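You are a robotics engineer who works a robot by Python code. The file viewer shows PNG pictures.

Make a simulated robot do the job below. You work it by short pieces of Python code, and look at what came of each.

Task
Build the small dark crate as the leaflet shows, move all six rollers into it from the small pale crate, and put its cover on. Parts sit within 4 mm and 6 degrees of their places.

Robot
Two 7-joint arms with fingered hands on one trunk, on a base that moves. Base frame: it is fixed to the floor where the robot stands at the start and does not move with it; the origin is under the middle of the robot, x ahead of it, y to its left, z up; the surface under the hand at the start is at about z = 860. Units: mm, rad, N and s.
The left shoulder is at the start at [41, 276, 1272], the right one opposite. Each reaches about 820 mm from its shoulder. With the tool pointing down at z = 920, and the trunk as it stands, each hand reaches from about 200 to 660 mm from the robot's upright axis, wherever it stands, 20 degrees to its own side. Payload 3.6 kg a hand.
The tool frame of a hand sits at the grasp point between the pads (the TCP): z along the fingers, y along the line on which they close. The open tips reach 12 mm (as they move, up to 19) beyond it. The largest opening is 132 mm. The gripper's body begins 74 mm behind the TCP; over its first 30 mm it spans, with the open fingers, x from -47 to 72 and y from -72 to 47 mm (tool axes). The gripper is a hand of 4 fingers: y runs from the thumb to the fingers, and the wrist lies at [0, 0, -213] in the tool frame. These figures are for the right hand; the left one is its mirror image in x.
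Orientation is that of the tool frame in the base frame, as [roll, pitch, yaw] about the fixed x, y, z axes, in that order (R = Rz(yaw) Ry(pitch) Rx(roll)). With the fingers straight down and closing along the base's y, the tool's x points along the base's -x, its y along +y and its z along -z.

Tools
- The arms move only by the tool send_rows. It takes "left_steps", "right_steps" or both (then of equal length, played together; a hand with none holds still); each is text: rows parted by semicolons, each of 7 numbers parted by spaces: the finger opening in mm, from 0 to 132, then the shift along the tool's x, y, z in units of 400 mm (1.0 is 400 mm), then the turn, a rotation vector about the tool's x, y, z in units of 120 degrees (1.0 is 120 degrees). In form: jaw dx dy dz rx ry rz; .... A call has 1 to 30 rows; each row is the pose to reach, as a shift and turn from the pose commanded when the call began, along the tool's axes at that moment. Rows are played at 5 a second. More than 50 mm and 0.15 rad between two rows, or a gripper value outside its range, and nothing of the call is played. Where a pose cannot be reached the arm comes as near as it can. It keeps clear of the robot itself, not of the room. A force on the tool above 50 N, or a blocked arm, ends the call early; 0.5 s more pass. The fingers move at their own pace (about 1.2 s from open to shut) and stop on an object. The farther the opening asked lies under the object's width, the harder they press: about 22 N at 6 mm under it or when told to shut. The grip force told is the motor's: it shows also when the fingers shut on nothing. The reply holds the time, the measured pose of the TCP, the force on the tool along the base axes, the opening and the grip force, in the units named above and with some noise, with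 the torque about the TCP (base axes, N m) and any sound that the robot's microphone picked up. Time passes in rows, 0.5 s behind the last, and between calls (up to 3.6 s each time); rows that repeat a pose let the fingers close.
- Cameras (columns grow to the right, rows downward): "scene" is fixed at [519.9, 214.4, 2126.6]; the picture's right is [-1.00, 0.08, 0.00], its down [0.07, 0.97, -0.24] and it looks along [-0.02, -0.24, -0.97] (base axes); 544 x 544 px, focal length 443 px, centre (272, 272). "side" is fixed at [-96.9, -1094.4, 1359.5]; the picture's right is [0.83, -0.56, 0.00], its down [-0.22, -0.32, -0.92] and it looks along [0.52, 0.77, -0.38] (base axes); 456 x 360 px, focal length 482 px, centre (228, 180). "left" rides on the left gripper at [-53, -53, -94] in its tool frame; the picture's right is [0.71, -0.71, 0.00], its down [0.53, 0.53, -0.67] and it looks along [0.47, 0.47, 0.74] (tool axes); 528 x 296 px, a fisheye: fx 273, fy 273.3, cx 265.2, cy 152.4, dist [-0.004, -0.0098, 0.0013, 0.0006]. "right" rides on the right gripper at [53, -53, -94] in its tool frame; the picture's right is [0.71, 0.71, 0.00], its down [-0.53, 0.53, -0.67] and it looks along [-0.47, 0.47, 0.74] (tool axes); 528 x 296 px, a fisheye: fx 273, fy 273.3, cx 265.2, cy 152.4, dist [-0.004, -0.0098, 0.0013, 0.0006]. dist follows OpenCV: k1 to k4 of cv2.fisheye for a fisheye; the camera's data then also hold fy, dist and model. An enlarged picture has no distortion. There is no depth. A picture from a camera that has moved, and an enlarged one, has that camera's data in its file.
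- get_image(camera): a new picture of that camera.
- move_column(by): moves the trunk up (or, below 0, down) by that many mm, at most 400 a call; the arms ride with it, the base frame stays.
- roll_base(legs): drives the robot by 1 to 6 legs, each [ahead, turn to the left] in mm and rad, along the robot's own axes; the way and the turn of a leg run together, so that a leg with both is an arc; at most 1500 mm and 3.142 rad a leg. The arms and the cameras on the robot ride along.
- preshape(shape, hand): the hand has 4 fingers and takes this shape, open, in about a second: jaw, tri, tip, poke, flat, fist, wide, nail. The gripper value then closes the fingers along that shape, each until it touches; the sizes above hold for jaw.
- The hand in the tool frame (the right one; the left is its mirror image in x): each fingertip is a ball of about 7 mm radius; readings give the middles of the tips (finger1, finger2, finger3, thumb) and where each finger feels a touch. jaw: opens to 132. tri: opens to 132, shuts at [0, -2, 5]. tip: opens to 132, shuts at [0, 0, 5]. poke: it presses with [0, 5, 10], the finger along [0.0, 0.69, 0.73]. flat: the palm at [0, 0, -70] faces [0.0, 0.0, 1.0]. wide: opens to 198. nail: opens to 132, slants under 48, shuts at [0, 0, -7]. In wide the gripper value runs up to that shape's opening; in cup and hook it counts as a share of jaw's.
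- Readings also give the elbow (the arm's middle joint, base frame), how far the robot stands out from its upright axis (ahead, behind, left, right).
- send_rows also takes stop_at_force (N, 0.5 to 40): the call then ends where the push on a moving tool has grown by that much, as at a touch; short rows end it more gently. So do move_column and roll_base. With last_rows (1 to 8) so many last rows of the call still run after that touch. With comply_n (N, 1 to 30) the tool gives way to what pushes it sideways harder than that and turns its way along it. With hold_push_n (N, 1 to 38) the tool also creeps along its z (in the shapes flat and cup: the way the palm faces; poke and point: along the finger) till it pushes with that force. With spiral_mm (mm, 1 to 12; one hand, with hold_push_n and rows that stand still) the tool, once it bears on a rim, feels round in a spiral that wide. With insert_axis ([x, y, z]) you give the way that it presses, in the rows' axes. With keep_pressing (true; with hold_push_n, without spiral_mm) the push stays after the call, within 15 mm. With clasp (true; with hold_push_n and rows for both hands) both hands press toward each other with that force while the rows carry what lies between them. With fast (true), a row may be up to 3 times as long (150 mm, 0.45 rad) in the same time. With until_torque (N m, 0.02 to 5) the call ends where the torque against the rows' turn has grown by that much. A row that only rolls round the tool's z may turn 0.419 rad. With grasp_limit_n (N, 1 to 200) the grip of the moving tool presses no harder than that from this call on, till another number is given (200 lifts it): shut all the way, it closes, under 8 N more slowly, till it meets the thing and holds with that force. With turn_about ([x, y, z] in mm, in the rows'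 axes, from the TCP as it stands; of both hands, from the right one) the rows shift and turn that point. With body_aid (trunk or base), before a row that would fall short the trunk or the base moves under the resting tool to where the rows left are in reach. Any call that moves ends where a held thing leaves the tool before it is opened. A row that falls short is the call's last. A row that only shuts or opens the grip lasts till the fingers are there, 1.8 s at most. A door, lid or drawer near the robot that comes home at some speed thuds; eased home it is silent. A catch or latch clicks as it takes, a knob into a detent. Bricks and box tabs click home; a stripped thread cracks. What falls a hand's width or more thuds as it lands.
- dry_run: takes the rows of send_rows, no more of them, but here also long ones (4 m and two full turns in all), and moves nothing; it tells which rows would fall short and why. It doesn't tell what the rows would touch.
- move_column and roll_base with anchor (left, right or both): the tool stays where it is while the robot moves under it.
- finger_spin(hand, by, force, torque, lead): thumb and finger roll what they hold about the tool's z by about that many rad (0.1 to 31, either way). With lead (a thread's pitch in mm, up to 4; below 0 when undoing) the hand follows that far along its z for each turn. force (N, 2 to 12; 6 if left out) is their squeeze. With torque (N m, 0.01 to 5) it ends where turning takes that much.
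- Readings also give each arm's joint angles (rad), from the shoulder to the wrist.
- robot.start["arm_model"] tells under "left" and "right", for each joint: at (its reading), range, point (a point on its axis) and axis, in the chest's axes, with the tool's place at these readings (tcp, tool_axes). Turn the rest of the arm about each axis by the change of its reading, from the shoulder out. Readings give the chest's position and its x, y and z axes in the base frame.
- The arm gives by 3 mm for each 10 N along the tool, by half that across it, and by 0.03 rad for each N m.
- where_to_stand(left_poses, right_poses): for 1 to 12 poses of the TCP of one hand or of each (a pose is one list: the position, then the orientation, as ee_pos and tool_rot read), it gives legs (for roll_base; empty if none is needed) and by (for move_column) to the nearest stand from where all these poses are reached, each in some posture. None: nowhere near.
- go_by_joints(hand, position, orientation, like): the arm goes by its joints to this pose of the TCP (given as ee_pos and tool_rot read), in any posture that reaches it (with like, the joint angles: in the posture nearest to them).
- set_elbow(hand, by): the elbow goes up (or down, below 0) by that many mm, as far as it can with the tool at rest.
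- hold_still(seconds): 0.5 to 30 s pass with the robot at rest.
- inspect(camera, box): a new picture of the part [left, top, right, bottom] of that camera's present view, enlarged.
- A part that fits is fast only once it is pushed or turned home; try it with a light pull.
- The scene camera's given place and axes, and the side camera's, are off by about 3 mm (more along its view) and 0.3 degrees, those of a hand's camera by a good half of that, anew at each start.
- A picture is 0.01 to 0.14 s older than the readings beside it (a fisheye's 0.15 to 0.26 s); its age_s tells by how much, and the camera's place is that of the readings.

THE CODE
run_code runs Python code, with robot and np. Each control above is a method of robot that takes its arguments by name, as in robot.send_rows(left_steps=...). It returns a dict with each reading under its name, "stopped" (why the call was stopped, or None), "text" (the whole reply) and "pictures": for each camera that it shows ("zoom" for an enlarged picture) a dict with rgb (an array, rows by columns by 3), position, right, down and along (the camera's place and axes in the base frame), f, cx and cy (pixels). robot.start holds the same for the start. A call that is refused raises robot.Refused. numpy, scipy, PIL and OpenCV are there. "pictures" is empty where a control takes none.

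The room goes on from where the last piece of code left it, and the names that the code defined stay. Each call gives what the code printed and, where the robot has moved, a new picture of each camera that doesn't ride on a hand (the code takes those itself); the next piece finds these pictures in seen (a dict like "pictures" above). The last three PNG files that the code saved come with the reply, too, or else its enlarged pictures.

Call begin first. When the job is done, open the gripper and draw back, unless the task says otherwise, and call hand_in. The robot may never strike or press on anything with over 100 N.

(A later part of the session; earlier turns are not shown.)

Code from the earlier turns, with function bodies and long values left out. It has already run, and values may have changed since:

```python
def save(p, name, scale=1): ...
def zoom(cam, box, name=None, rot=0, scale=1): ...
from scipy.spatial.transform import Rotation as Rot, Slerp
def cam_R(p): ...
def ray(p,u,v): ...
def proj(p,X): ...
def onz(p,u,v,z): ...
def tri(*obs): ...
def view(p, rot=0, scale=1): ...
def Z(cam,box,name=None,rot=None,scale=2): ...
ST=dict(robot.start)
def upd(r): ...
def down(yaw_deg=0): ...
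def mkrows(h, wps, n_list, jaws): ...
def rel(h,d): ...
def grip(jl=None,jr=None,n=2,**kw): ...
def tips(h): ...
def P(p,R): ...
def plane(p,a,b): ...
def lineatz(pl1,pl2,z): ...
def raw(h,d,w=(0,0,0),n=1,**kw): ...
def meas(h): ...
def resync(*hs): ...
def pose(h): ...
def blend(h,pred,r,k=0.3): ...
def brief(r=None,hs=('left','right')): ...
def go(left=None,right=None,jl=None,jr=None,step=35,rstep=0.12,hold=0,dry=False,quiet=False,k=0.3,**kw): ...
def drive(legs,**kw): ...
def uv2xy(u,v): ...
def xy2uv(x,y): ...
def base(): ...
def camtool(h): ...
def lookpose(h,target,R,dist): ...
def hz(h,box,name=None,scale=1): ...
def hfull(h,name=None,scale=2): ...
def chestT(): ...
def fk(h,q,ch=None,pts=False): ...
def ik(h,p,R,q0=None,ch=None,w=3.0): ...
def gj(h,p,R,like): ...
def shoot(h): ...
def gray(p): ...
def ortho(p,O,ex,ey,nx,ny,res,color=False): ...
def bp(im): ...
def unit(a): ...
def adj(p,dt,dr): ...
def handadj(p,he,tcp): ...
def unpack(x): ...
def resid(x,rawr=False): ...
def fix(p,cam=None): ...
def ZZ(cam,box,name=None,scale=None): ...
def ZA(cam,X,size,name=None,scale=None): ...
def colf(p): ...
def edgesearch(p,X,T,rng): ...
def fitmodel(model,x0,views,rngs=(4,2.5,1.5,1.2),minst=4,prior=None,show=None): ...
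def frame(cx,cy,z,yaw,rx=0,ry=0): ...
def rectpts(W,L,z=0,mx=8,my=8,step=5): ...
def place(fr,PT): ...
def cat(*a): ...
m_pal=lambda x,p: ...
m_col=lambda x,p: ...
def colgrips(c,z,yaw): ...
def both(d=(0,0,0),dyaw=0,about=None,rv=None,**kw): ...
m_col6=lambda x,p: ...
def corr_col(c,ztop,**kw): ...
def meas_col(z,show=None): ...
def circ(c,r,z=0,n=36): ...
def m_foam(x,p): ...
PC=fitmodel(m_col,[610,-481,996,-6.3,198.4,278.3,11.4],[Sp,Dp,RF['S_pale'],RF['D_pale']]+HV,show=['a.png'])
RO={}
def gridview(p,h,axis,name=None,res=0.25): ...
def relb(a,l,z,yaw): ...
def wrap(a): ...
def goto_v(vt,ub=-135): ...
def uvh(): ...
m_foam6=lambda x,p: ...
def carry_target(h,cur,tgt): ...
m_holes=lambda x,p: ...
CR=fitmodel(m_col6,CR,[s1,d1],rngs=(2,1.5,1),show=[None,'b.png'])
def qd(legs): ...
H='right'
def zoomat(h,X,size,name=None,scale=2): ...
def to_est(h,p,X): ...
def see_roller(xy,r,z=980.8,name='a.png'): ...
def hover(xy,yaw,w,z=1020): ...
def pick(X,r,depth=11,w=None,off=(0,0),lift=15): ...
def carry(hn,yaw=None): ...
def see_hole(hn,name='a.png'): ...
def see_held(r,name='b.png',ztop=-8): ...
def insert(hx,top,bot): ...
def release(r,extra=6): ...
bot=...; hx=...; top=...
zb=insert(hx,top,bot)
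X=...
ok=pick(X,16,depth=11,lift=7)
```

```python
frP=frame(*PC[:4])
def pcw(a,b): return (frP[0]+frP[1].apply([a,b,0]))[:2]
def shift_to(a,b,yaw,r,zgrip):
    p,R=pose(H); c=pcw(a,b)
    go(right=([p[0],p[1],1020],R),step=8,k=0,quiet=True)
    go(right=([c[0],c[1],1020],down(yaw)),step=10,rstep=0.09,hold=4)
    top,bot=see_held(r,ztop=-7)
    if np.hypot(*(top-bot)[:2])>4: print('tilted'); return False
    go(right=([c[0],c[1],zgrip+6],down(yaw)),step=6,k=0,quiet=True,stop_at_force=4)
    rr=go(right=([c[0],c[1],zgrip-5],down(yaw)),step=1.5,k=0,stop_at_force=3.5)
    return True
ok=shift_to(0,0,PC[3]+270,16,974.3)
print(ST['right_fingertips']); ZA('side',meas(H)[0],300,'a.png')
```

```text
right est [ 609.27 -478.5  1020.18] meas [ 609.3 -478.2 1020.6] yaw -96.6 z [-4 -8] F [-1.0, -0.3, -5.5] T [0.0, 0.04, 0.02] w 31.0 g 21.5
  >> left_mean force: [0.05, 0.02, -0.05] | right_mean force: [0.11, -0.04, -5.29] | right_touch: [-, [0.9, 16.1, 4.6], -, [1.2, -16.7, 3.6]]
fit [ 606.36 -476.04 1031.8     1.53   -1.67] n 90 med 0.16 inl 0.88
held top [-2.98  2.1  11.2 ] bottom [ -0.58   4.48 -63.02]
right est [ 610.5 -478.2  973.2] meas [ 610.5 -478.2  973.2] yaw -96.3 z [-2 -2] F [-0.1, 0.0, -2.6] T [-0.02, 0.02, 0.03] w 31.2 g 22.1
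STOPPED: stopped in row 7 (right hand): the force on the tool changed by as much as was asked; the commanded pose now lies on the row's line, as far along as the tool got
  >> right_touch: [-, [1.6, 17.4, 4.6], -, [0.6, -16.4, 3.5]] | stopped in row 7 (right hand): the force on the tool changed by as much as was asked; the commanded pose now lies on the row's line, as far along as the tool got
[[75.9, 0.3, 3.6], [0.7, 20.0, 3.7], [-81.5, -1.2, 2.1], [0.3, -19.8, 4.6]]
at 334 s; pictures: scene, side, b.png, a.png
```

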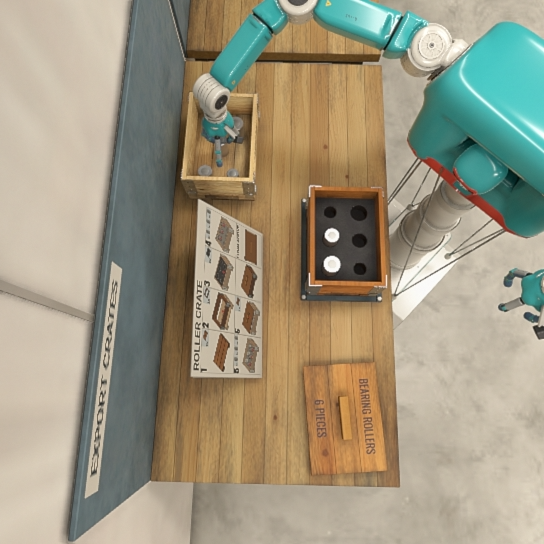

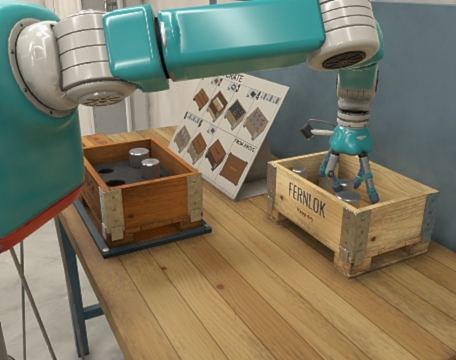

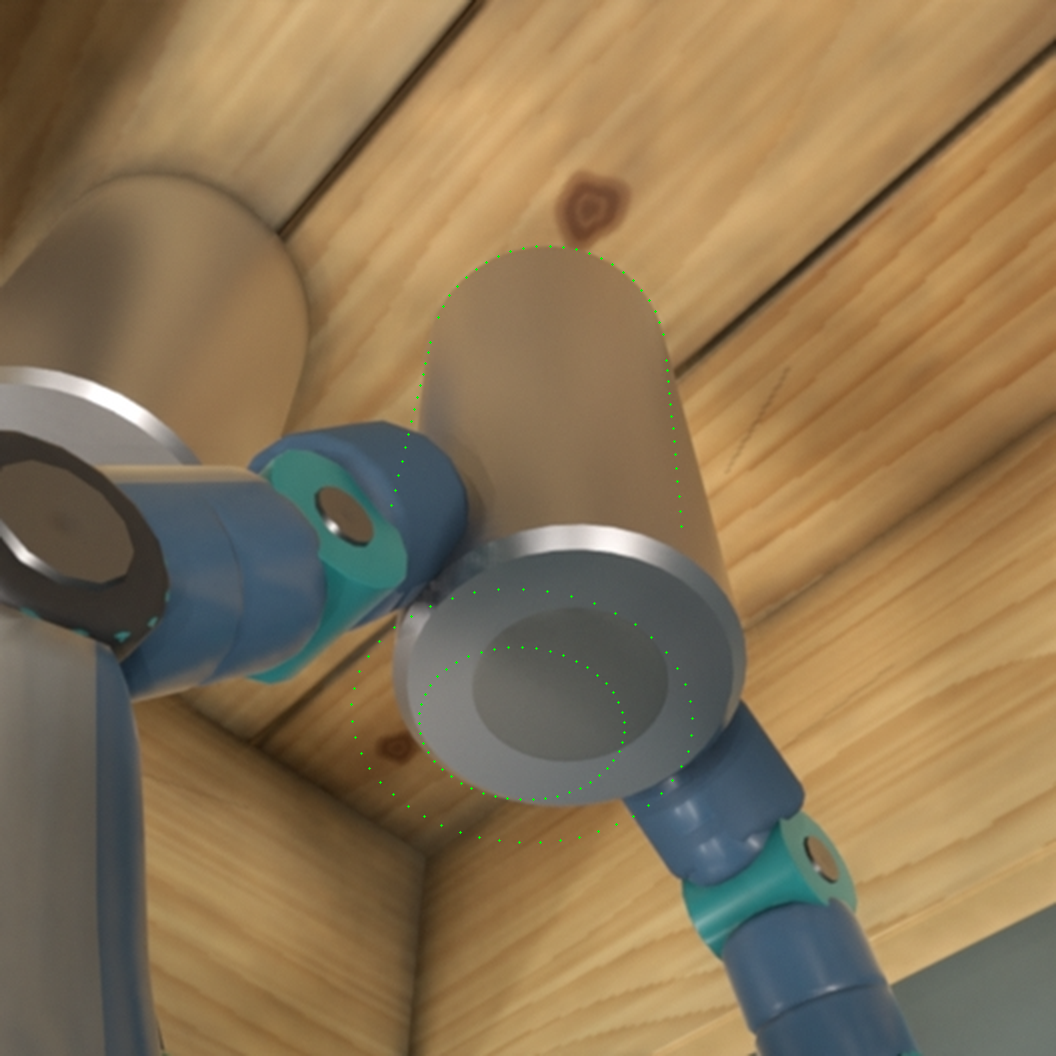

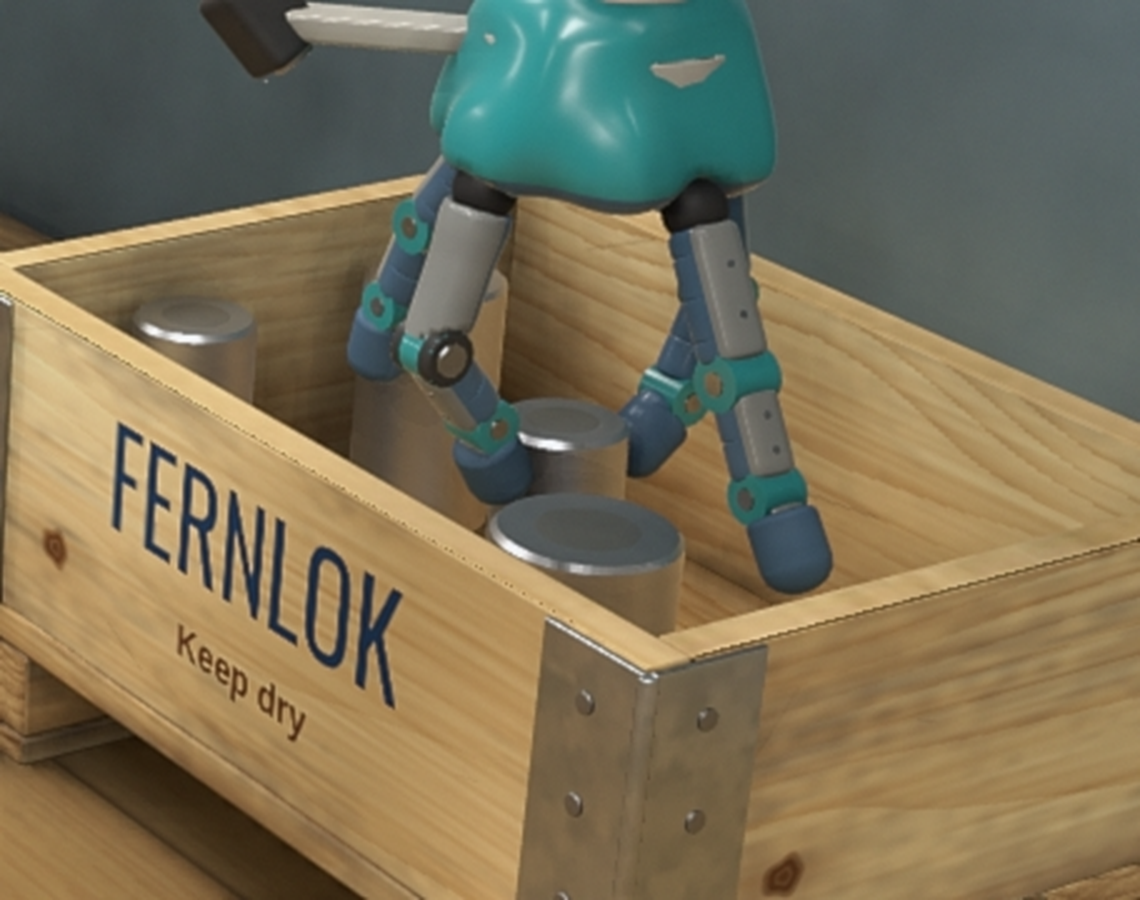

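```python
def regrasp_prep(r):
    if not release(r,extra=11): return None
    go(right=rel(H,(0,0,15)),quiet=True)
    upd(robot.preshape(shape='jaw',hand=H)); grip(jr=2*r+12,n=3)
    p,R=pose(H); go(right=([p[0],p[1],1020],R),step=12,hold=1)
    return see_roller(p[:2],r)
X=regrasp_prep(16); hfull(H,'b.png')
```

```text
F -0.98
right est [ 610.5  -478.2   972.45] meas [ 609.1 -479.2  973.8] yaw -96.3 z [-2 -2] F [-0.4, 0.2, 0.0] T [-0.01, 0.0, 0.0] w 43.1 g 0.0
  >> left_mean force: [-0.2, -0.06, -0.04] | right_mean force: [0.24, -0.14, -0.18]
right est [ 610.08 -478.32  997.88] meas [ 609.1 -478.6  998.9] yaw -96.3 z [-2 -2] F [0.7, 1.0, 0.0] T [0.0, 0.04, 0.05] w 43.1 g 0.1
right est [ 608.82 -478.22 1055.27] meas [ 607.5 -478.1 1054.4] yaw -96.3 z [-2 -2] F [-0.2, -0.9, 0.2] T [0.01, -0.03, 0.03] w 42.5 g 0.1
  >> left_mean force: [-0.09, -0.02, 0.0] | right_mean force: [-0.05, -0.17, 0.17]
right est [ 608.64 -478.03 1020.03] meas [ 608.2 -477.6 1020.1] yaw -96.3 z [-4 -4] F [0.5, -0.1, -0.7] T [-0.02, 0.0, -0.03] w 42.9 g 0.0
fit [ 609.24 -474.86  980.79] n 51 med 0.16 inl 0.98
fit [ 609.73 -475.38  979.61] n 99 med 0.05 inl 0.96
roller at [ 610.23 -475.76  979.54] vs [ 608.82 -478.22]
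at 346 s; pictures: scene, side, a.png, b.png
```

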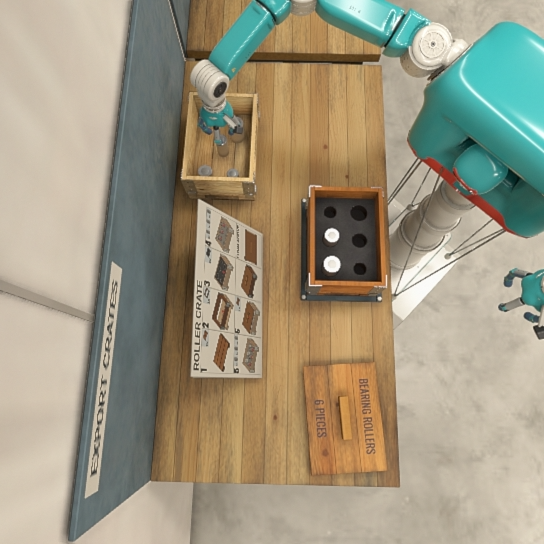

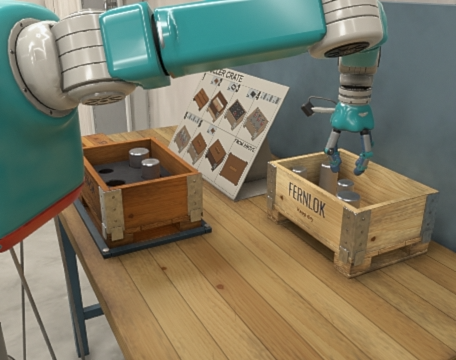

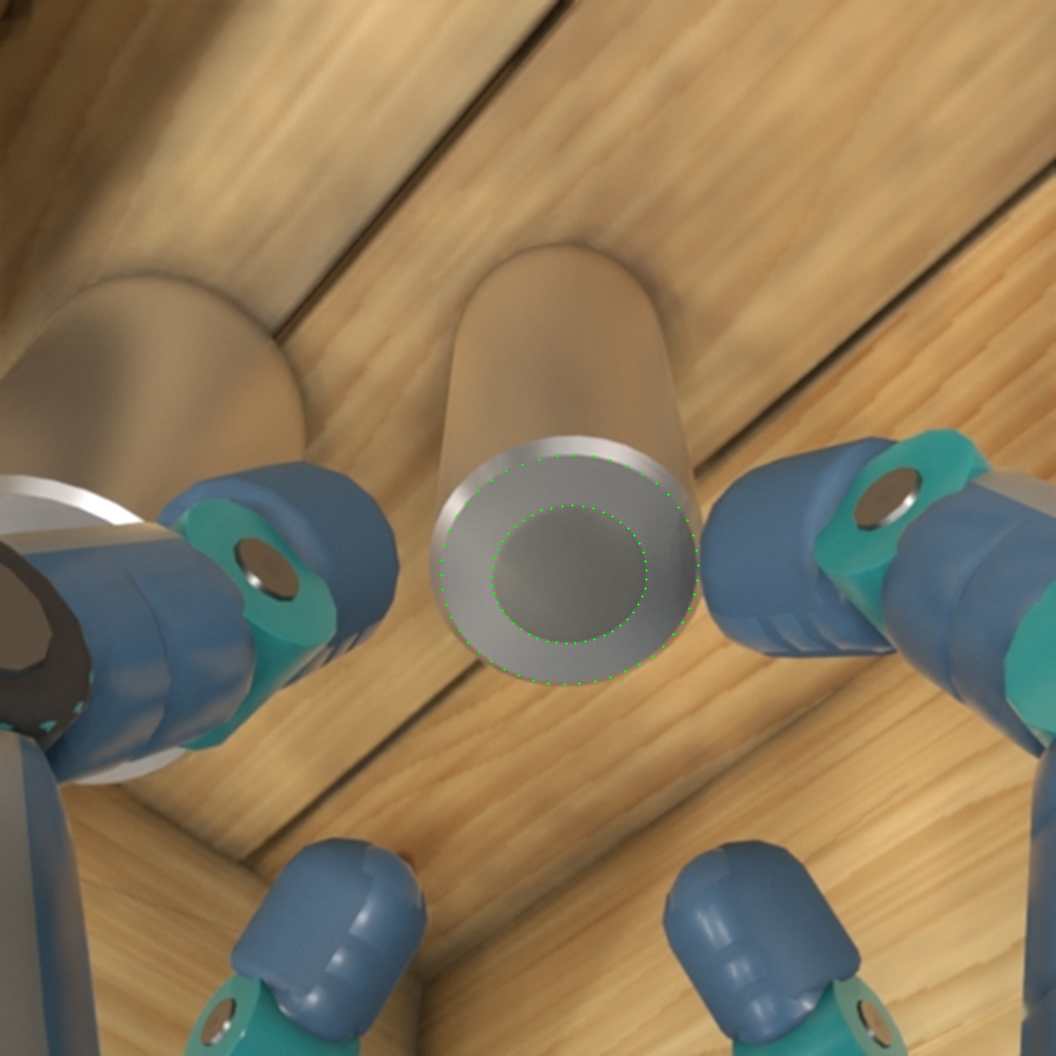

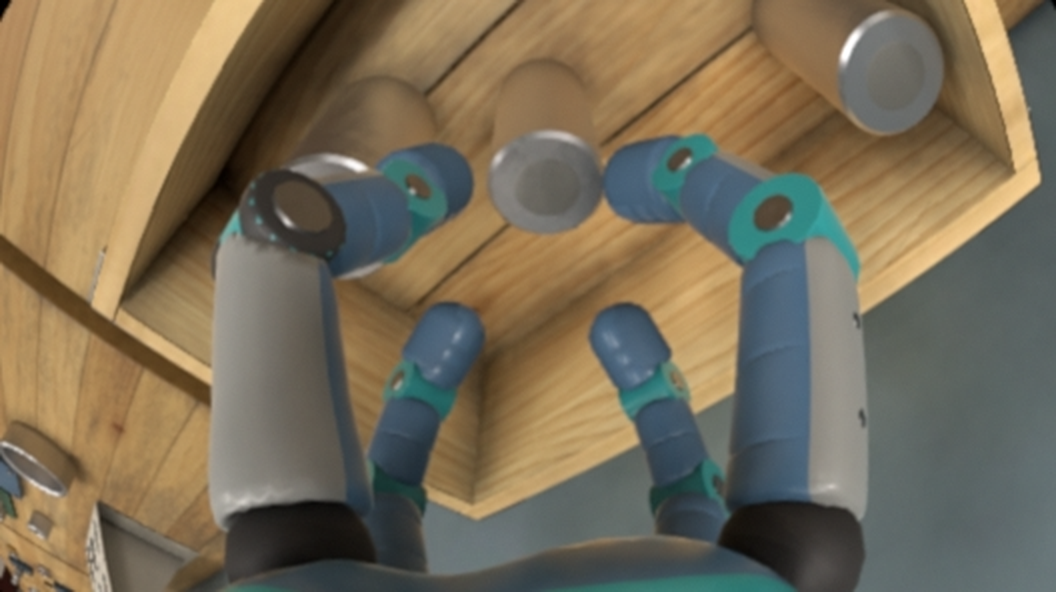

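```python
X[2]=980.3
ok=pick(X,16,depth=12)
if ok and ST['right_mean force'][2]<-3.5:
    carry('fr'); hx=see_hole('fr'); top,bot=see_held(16,ztop=-8)
else: hfull(H,'a.png')
```

```text
right est [ 610.23 -475.76  972.3 ] meas [ 611.6 -477.1  973.2] yaw -96.3 z [-4 -2] F [0.1, -0.1, -0.9] T [-0.01, 0.04, 0.0] w 42.9 g 0.0
right est [ 610.23 -475.76  972.3 ] meas [ 610.6 -476.5  972. ] yaw -96.3 z [-4 -2] F [0.0, -0.2, 0.1] T [0.01, 0.03, 0.02] w 30.4 g 22.1
  >> left_mean force: [-0.01, 0.01, 0.09] | right_mean force: [-0.57, -0.26, -0.1] | right_touch: [[16.7, 0.3, 4.3], [0.0, 16.9, 4.2], [-17.0, -0.3, 3.5], [-0.7, -17.1, 4.7]]
[[22.0, 0.4, 2.9], [-0.1, 20.4, 3.9], [-20.0, 0.1, 4.2], [0.2, -19.7, 5.0]]
right est [ 610.23 -475.76  987.3 ] meas [ 610.2 -476.7  987.7] yaw -96.3 z [-4 -4] F [-0.8, -0.6, -5.2] T [0.0, 0.0, -0.03] w 30.4 g 22.2
  >> left_mean force: [0.09, -0.04, 0.04] | right_mean force: [0.0, -0.03, -5.06] | right_touch: [[17.3, 0.1, 4.0], [-0.7, 15.8, 4.5], [-16.8, 0.2, 3.8], [0.5, -16.8, 4.9]]
right est [ 316.6  -239.75 1074.85] meas [ 317.3 -238.9 1074.5] yaw -140.8 z [0 6] F [0.0, -0.3, -6.0] T [0.01, 0.01, -0.02] w 31.1 g 22.2
  >> left_mean force: [-0.02, -0.02, 0.14] | right_mean force: [0.19, 0.02, -5.18] | right_touch: [[17.1, 0.2, 3.7], [-0.4, 17.0, 4.6], [-17.7, 0.5, 3.6], [-0.3, -16.7, 3.7]]
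fit [ 315.35 -239.97  950.3     1.94    1.47] n 97 med 0.05 inl 0.99
score 84 hole at [ 314.64 -241.35  950.66] vs [ 316.3  -240.12  950.3 ]
fit [ 317.65 -238.52 1083.72    0.54   -0.21] n 129 med 0.05 inl 0.97
held top [0.36 0.42 9.22] bottom [  0.62   0.8  -65.08]
at 362 s; pictures: scene, side, a.png, b.png
```

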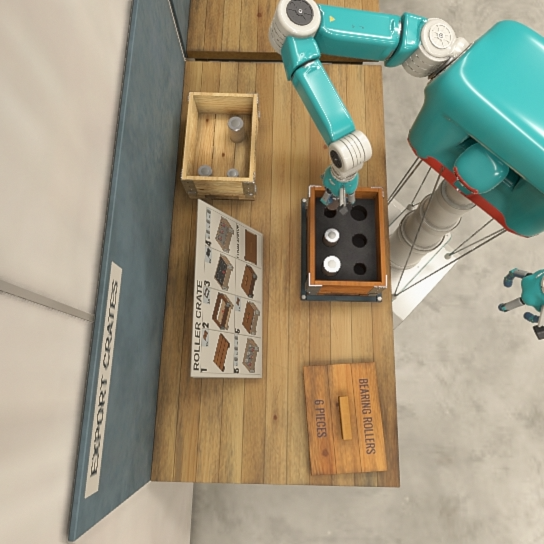

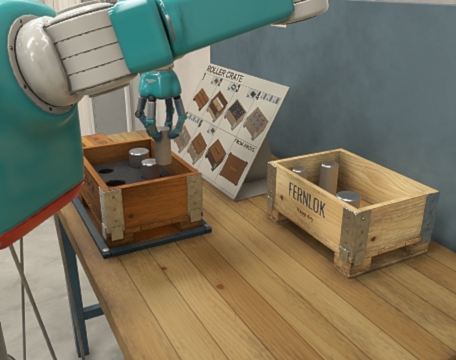

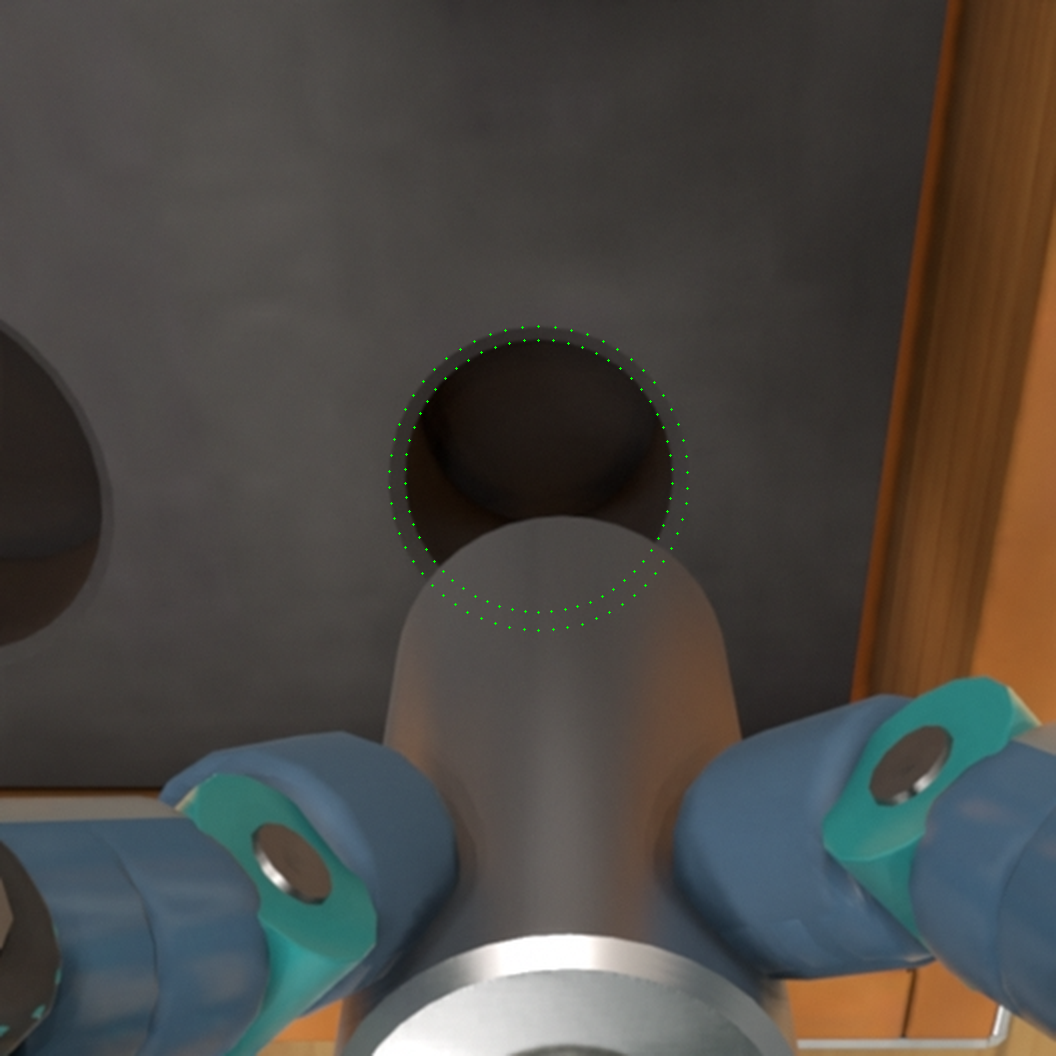

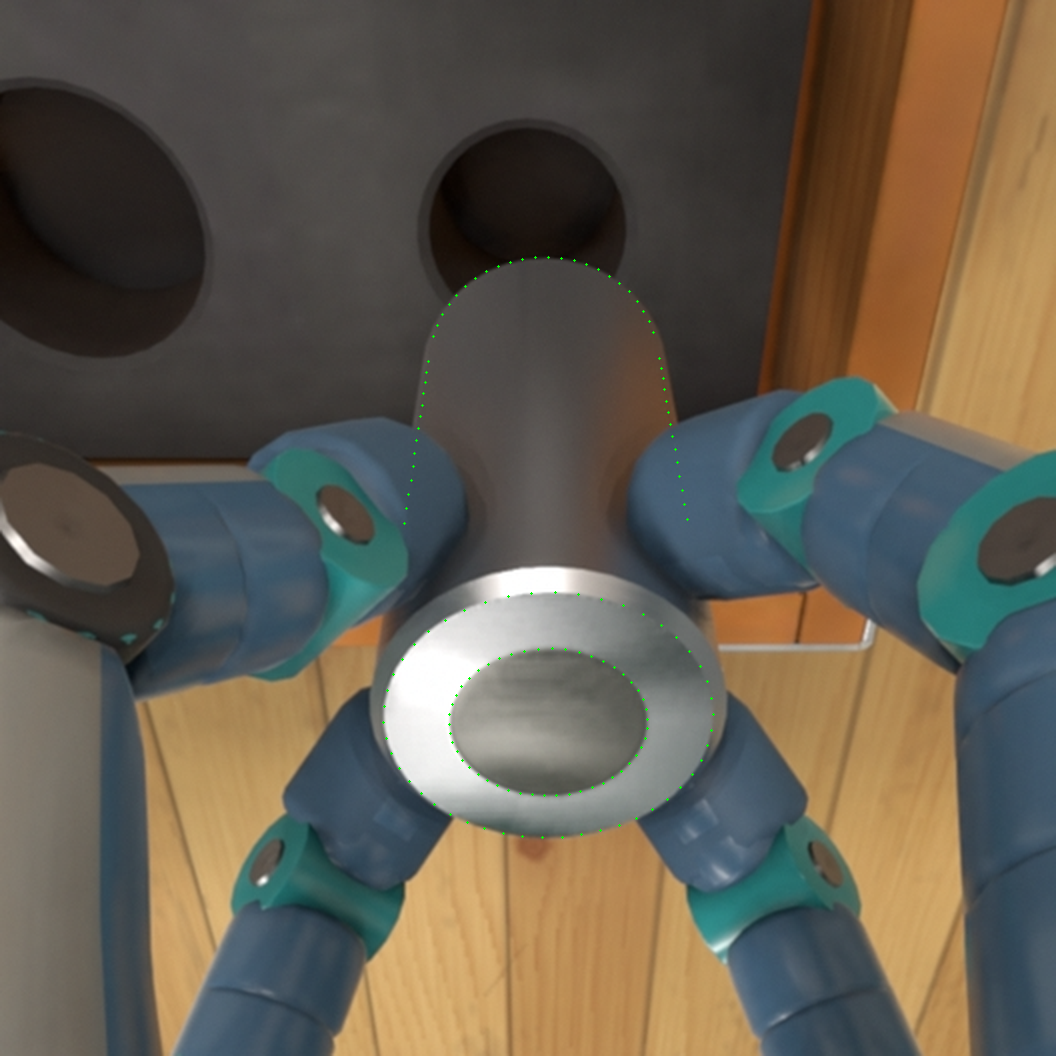

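```python
def to_est(h,p,X): return pose(h)[0]+np.array(X)-p['tcpm'][0]
hx=see_hole('fr',None); top,bot=see_held(16,None,ztop=-9)
zb=insert(hx,top,bot)
if zb<915 and release(16):
    hover(RO['NR'],PC[3]+225,55)
    X=see_roller(RO['NR'],22,name='b.png')
    ZA('scene',[CR[0],CR[1],970],340,'a.png')
else: hfull(H,'a.png')
```

```text
fit [ 315.36 -239.96  950.3     1.95    1.58] n 94 med 0.04 inl 0.98
score 82 hole at [ 314.66 -240.81  950.65] vs [ 316.3  -240.12  950.3 ]
fit [ 317.66 -238.5  1083.74    0.52   -0.22] n 127 med 0.04 inl 0.98
held top [0.36 0.4  9.24] bottom [  0.64   1.08 -65.06]
right est [ 314.3 -242.8  977.3] meas [ 314.3 -242.8  977.3] yaw -140.8 z [0 6] F [0.0, 0.7, -2.4] T [-0.03, 0.0, 0.0] w 31.4 g 21.6
STOPPED: stopped in row 22 (right hand): the force on the tool changed by as much as was asked; the commanded pose now lies on the row's line, as far along as the tool got
  >> right_touch: [[16.5, -0.2, 3.8], [-0.1, 16.5, 4.0], [-17.8, 0.1, 4.3], [0.4, -17.2, 4.1]] | stopped in row 22 (right hand): the force on the tool changed by as much as was asked; the commanded pose now lies on the row's line, as far along as the tool got
mean F [0.27, 0.9, -3.49] bottom z 912.2387407087306
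F -1.43
right est [ 314.3  -242.8   976.38] meas [ 313.9 -242.3  976.2] yaw -140.8 z [0 6] F [-0.5, -0.2, 0.4] T [-0.02, 0.0, 0.0] w 36.4 g 0.0
  >> left_mean force: [0.07, 0.26, 0.25] | right_mean force: [0.42, 0.12, -0.18]
right est [ 314.21 -242.95 1001.26] meas [ 314.  -243.3 1001. ] yaw -140.8 z [0 6] F [0.6, 0.5, 0.7] T [0.02, 0.02, 0.01] w 38.6 g 0.0
right est [ 565.19 -524.88 1020.63] meas [ 565.1 -525.4 1022.1] yaw -141.4 z [ 2 -3] F [0.3, -0.8, -0.8] T [0.05, 0.0, 0.03] w 52.8 g 0.0
fit [ 567.43 -523.74  980.79] n 51 med 0.08 inl 0.92
fit [ 567.41 -524.23  980.  ] n 95 med 0.06 inl 0.93
roller at [ 567.49 -523.71  978.53] vs [ 565.22 -524.65]
at 381 s; pictures: scene, side, b.png, a.png
```

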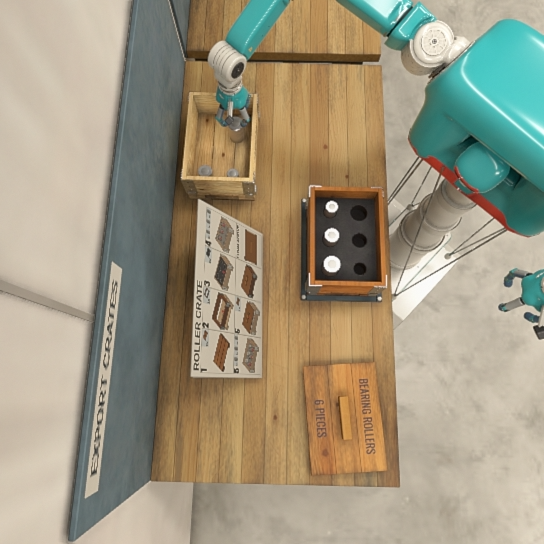

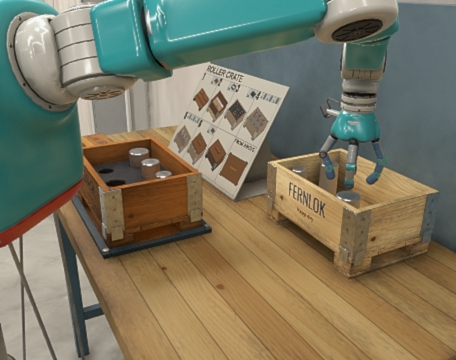

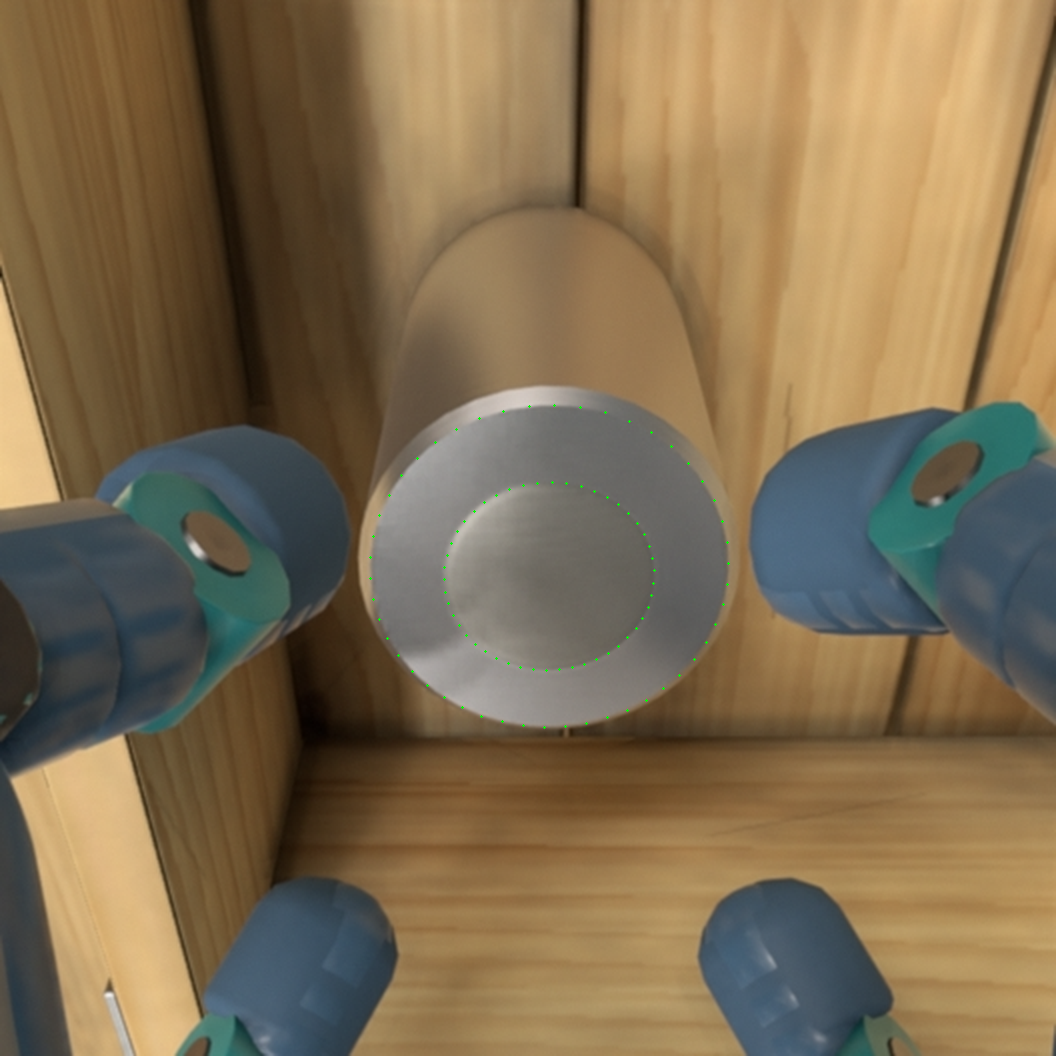

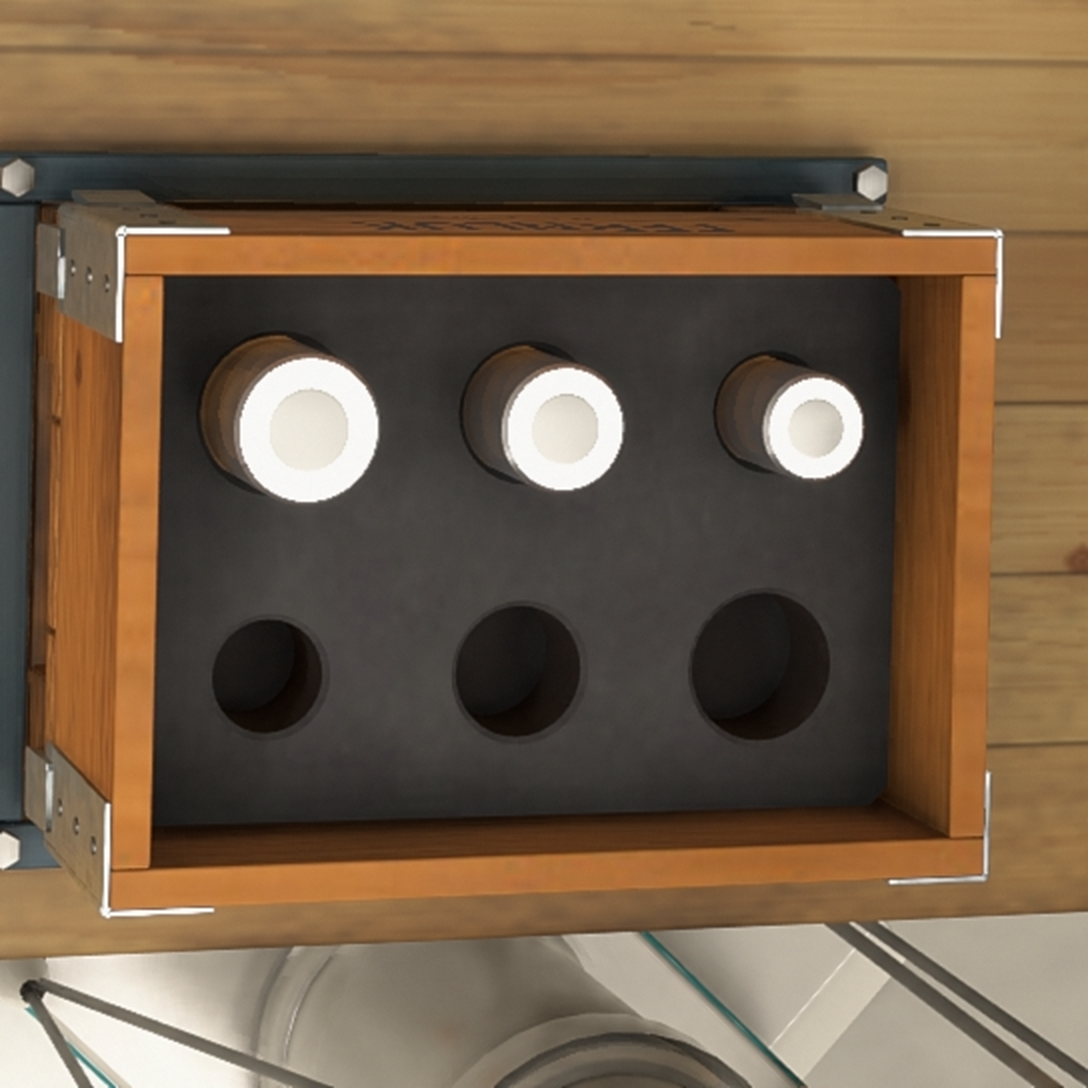

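```python
X[2]=979.8
ok=pick(X,22,depth=11.5)
if ok and ST['right_mean force'][2]<-7:
    carry('nr'); hx=see_hole('nr'); top,bot=see_held(22,ztop=-8)
else: hfull(H,'a.png')
```

```text
right est [ 567.49 -523.71  972.3 ] meas [ 568.5 -524.6  972.5] yaw -141.3 z [ 1 -1] F [-0.1, 0.0, -0.1] T [0.01, -0.02, 0.01] w 52.8 g 0.0
right est [ 567.49 -523.71  972.3 ] meas [ 568.2 -524.8  972.1] yaw -141.4 z [ 4 -2] F [1.3, -0.1, -0.3] T [0.0, 0.0, -0.07] w 42.8 g 21.6
  >> left_mean force: [-0.21, -0.05, 0.03] | right_mean force: [-0.34, -0.03, -0.1] | right_touch: [[22.1, -0.5, 4.2], [-0.2, 22.6, 3.4], [-24.7, -0.4, 4.7], [-0.1, -23.2, 4.1]]
[[25.7, 0.3, 4.1], [0.4, 25.6, 3.4], [-27.5, -0.6, 5.1], [-0.2, -26.7, 4.4]]
right est [ 567.49 -523.71  987.3 ] meas [ 568.2 -525.5  988.3] yaw -141.7 z [ 0 -5] F [-0.3, 0.0, -10.6] T [0.0, 0.0, 0.02] w 42.4 g 21.9
  >> left_mean force: [0.61, 0.38, -0.42] | right_mean force: [-0.27, 0.03, -9.37] | right_touch: [[22.4, -0.4, 4.4], [-0.3, 22.0, 4.9], [-24.6, -0.1, 5.2], [0.3, -23.7, 4.0]]
right est [ 235.49 -231.48 1074.91] meas [ 236.2 -231.1 1074.7] yaw -141.2 z [ 2 -6] F [0.3, -0.2, -9.2] T [-0.03, -0.01, -0.07] w 42.5 g 21.9
  >> left_mean force: [-0.21, 0.2, 0.09] | right_mean force: [0.0, 0.08, -9.75] | right_touch: [[21.4, -0.1, 4.3], [0.4, 22.5, 5.3], [-23.8, 0.1, 4.7], [-0.3, -23.2, 3.9]]
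fit [ 232.64 -232.79  950.3     1.91    1.42] n 88 med 0.05 inl 0.99
score 76 hole at [ 231.93 -233.16  950.51] vs [ 235.19 -231.64  950.3 ]
fit [ 234.21 -230.54 1081.6     0.23   -0.34] n 134 med 0.05 inl 0.95
held top [-1.99  0.56  6.9 ] bottom [ -1.55   0.86 -67.4 ]
at 395 s; pictures: scene, side, a.png, b.png
```

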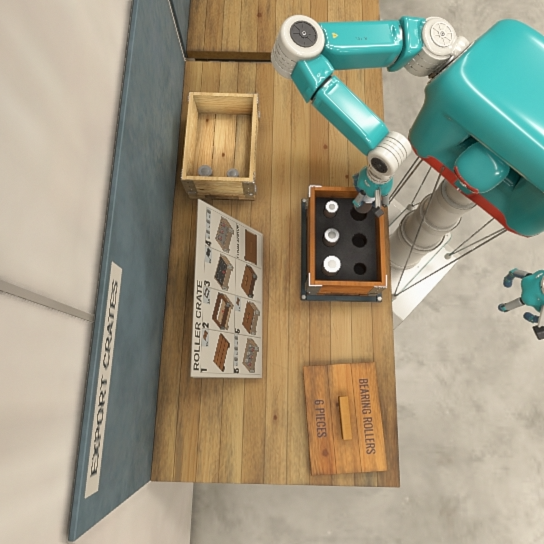

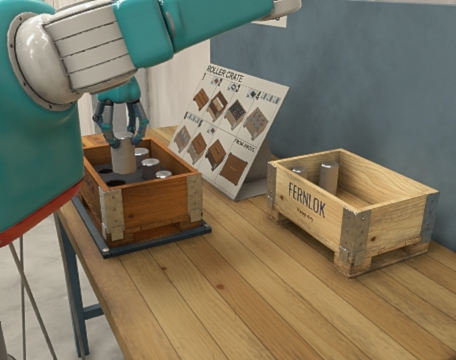

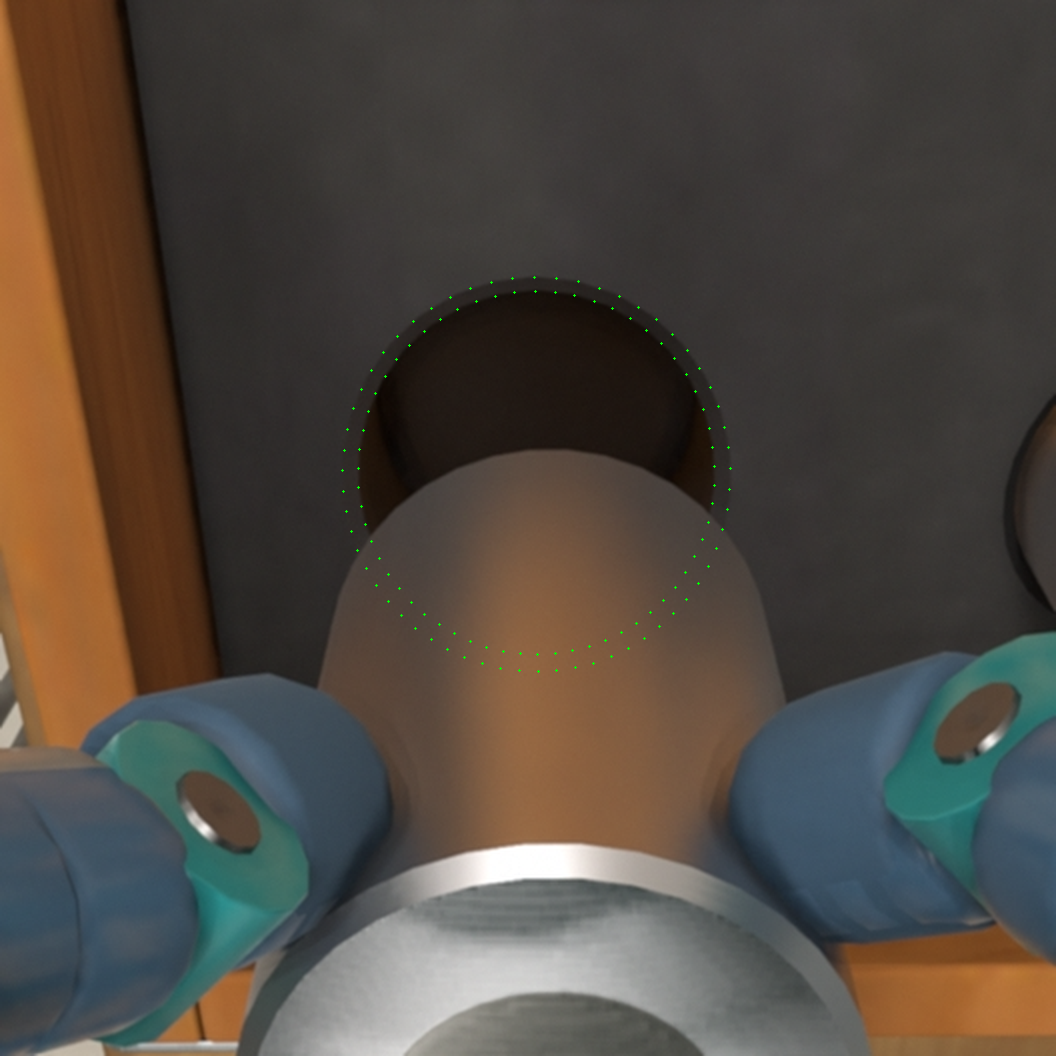

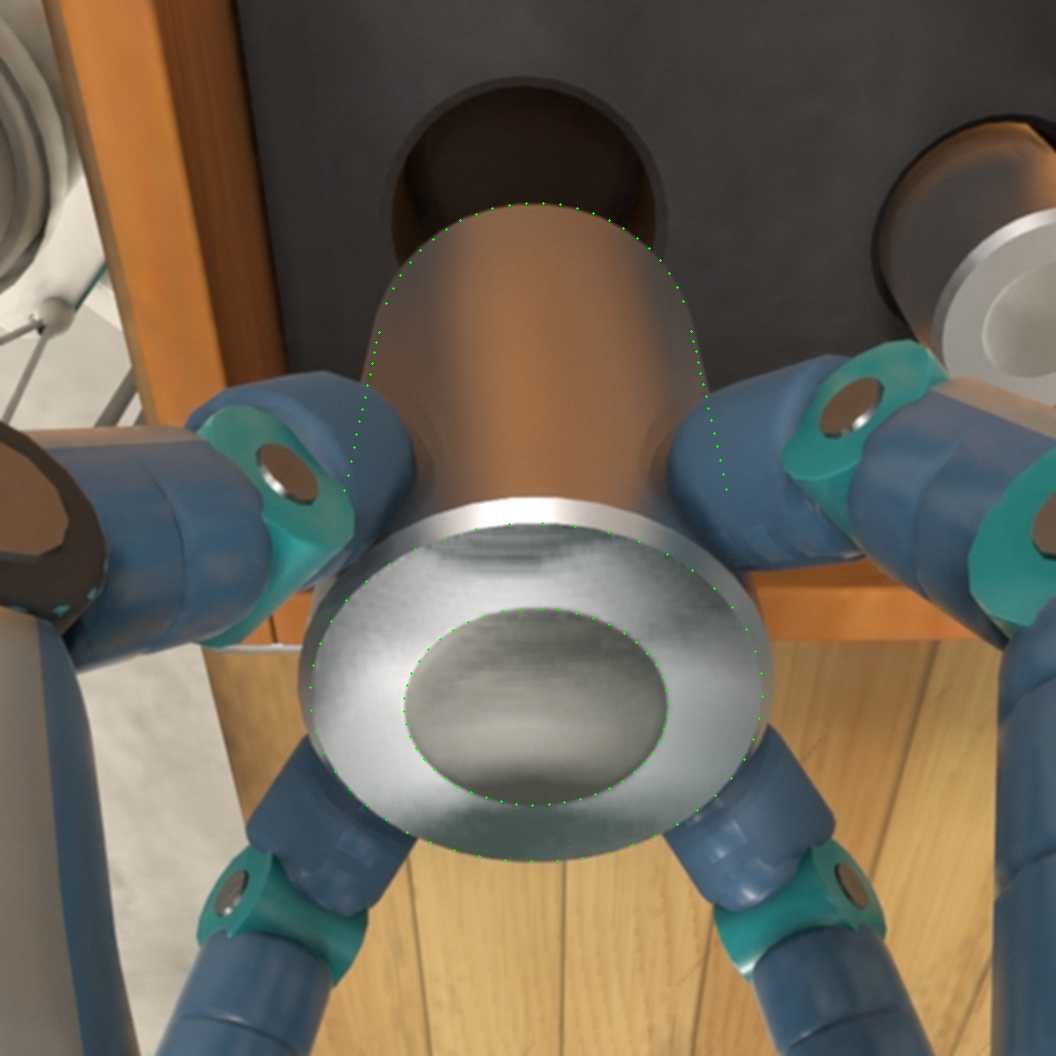

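```python
bot=bot-np.array([0,0.4,0])
zb=insert(hx,top,bot)
def tilted(yaw,t):  # wrist leans toward crate +x by t degrees
    return Rot.from_rotvec(frP[1].apply([0,1,0])*np.radians(t))*down(yaw)
if zb<915 and release(22):
    p,R=pose(H)
    go(right=[([p[0],p[1],1100],R),([430,-380,1100],down(160))],quiet=True)
    go(right=([640,-400,1090],down(PC[3]+90)),quiet=True,step=25)
    upd(robot.preshape(shape='tip',hand=H)); grip(jr=48,n=3)
    go(right=([RO['FL'][0]-2,RO['FL'][1],1020],tilted(PC[3]+90,-5)),step=15,hold=1)
    X=see_roller(RO['FL'],19,name='b.png')
    print(tips(H),ST['right_joint angles'])
    ZA('scene',[CR[0],CR[1],970],340,'a.png'); ZA('side',meas(H)[0],330,'c.png')
else: hfull(H,'a.png')
```

```text
right est [ 233.9 -232.5  977.9] meas [ 233.9 -232.5  977.9] yaw -141.3 z [ 2 -4] F [0.5, 0.8, -6.1] T [0.05, 0.0, -0.01] w 42.5 g 22.1
STOPPED: stopped in row 22 (right hand): the force on the tool changed by as much as was asked; the commanded pose now lies on the row's line, as far along as the tool got
  >> right_touch: [[22.3, 0.0, 5.3], [0.6, 22.7, 3.8], [-22.6, 0.5, 5.0], [0.5, -23.3, 3.4]] | stopped in row 22 (right hand): the force on the tool changed by as much as was asked; the commanded pose now lies on the row's line, as far along as the tool got
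mean F [0.26, -0.1, -5.66] bottom z 910.499148476148
F 1.7
right est [ 233.9  -232.5   974.71] meas [ 233.1 -234.5  977.8] yaw -141.3 z [ 2 -4] F [-0.7, 0.9, -0.3] T [0.03, 0.0, -0.01] w 47.7 g 0.0
  >> left_mean force: [-0.13, -0.21, -0.27] | right_mean force: [0.38, 0.36, -1.09]
right est [ 233.48 -232.8  1000.13] meas [ 232.5 -233.5 1001.1] yaw -141.3 z [ 2 -4] F [-0.4, 0.3, 0.4] T [-0.05, -0.02, 0.0] w 50.3 g 0.1
right est [ 639.91 -399.94 1089.94] meas [ 639.5 -399.8 1090.1] yaw 83.7 z [2 5] F [0.0, -1.1, 0.0] T [0.01, 0.03, -0.01] w 47.7 g 0.0
  >> left_mean force: [0.03, 0.05, -0.06] | right_mean force: [0.25, -0.04, -0.01]
right est [ 658.11 -379.05 1019.88] meas [ 658.5 -377.8 1019.6] yaw 83.8 z [83 -6] F [0.3, -0.6, 0.3] T [0.03, 0.0, -0.02] w 48.5 g 0.1
fit [ 659.86 -379.58  980.79] n 51 med 0.11 inl 1.00
fit [ 659.64 -379.24  980.03] n 97 med 0.01 inl 0.96
roller at [ 659.25 -380.49  980.31] vs [ 659.94 -379.59]
[[ 647.02 -474.62 1029.29]
 [ 628.7  -375.36 1012.  ]
 [ 667.22 -285.49 1028.28]
 [ 688.86 -382.18 1017.63]] [1.333, 1.267, -1.602, 1.077, -1.339, 1.225, 0.876]
at 424 s; pictures: scene, side, b.png, a.png, c.png
```

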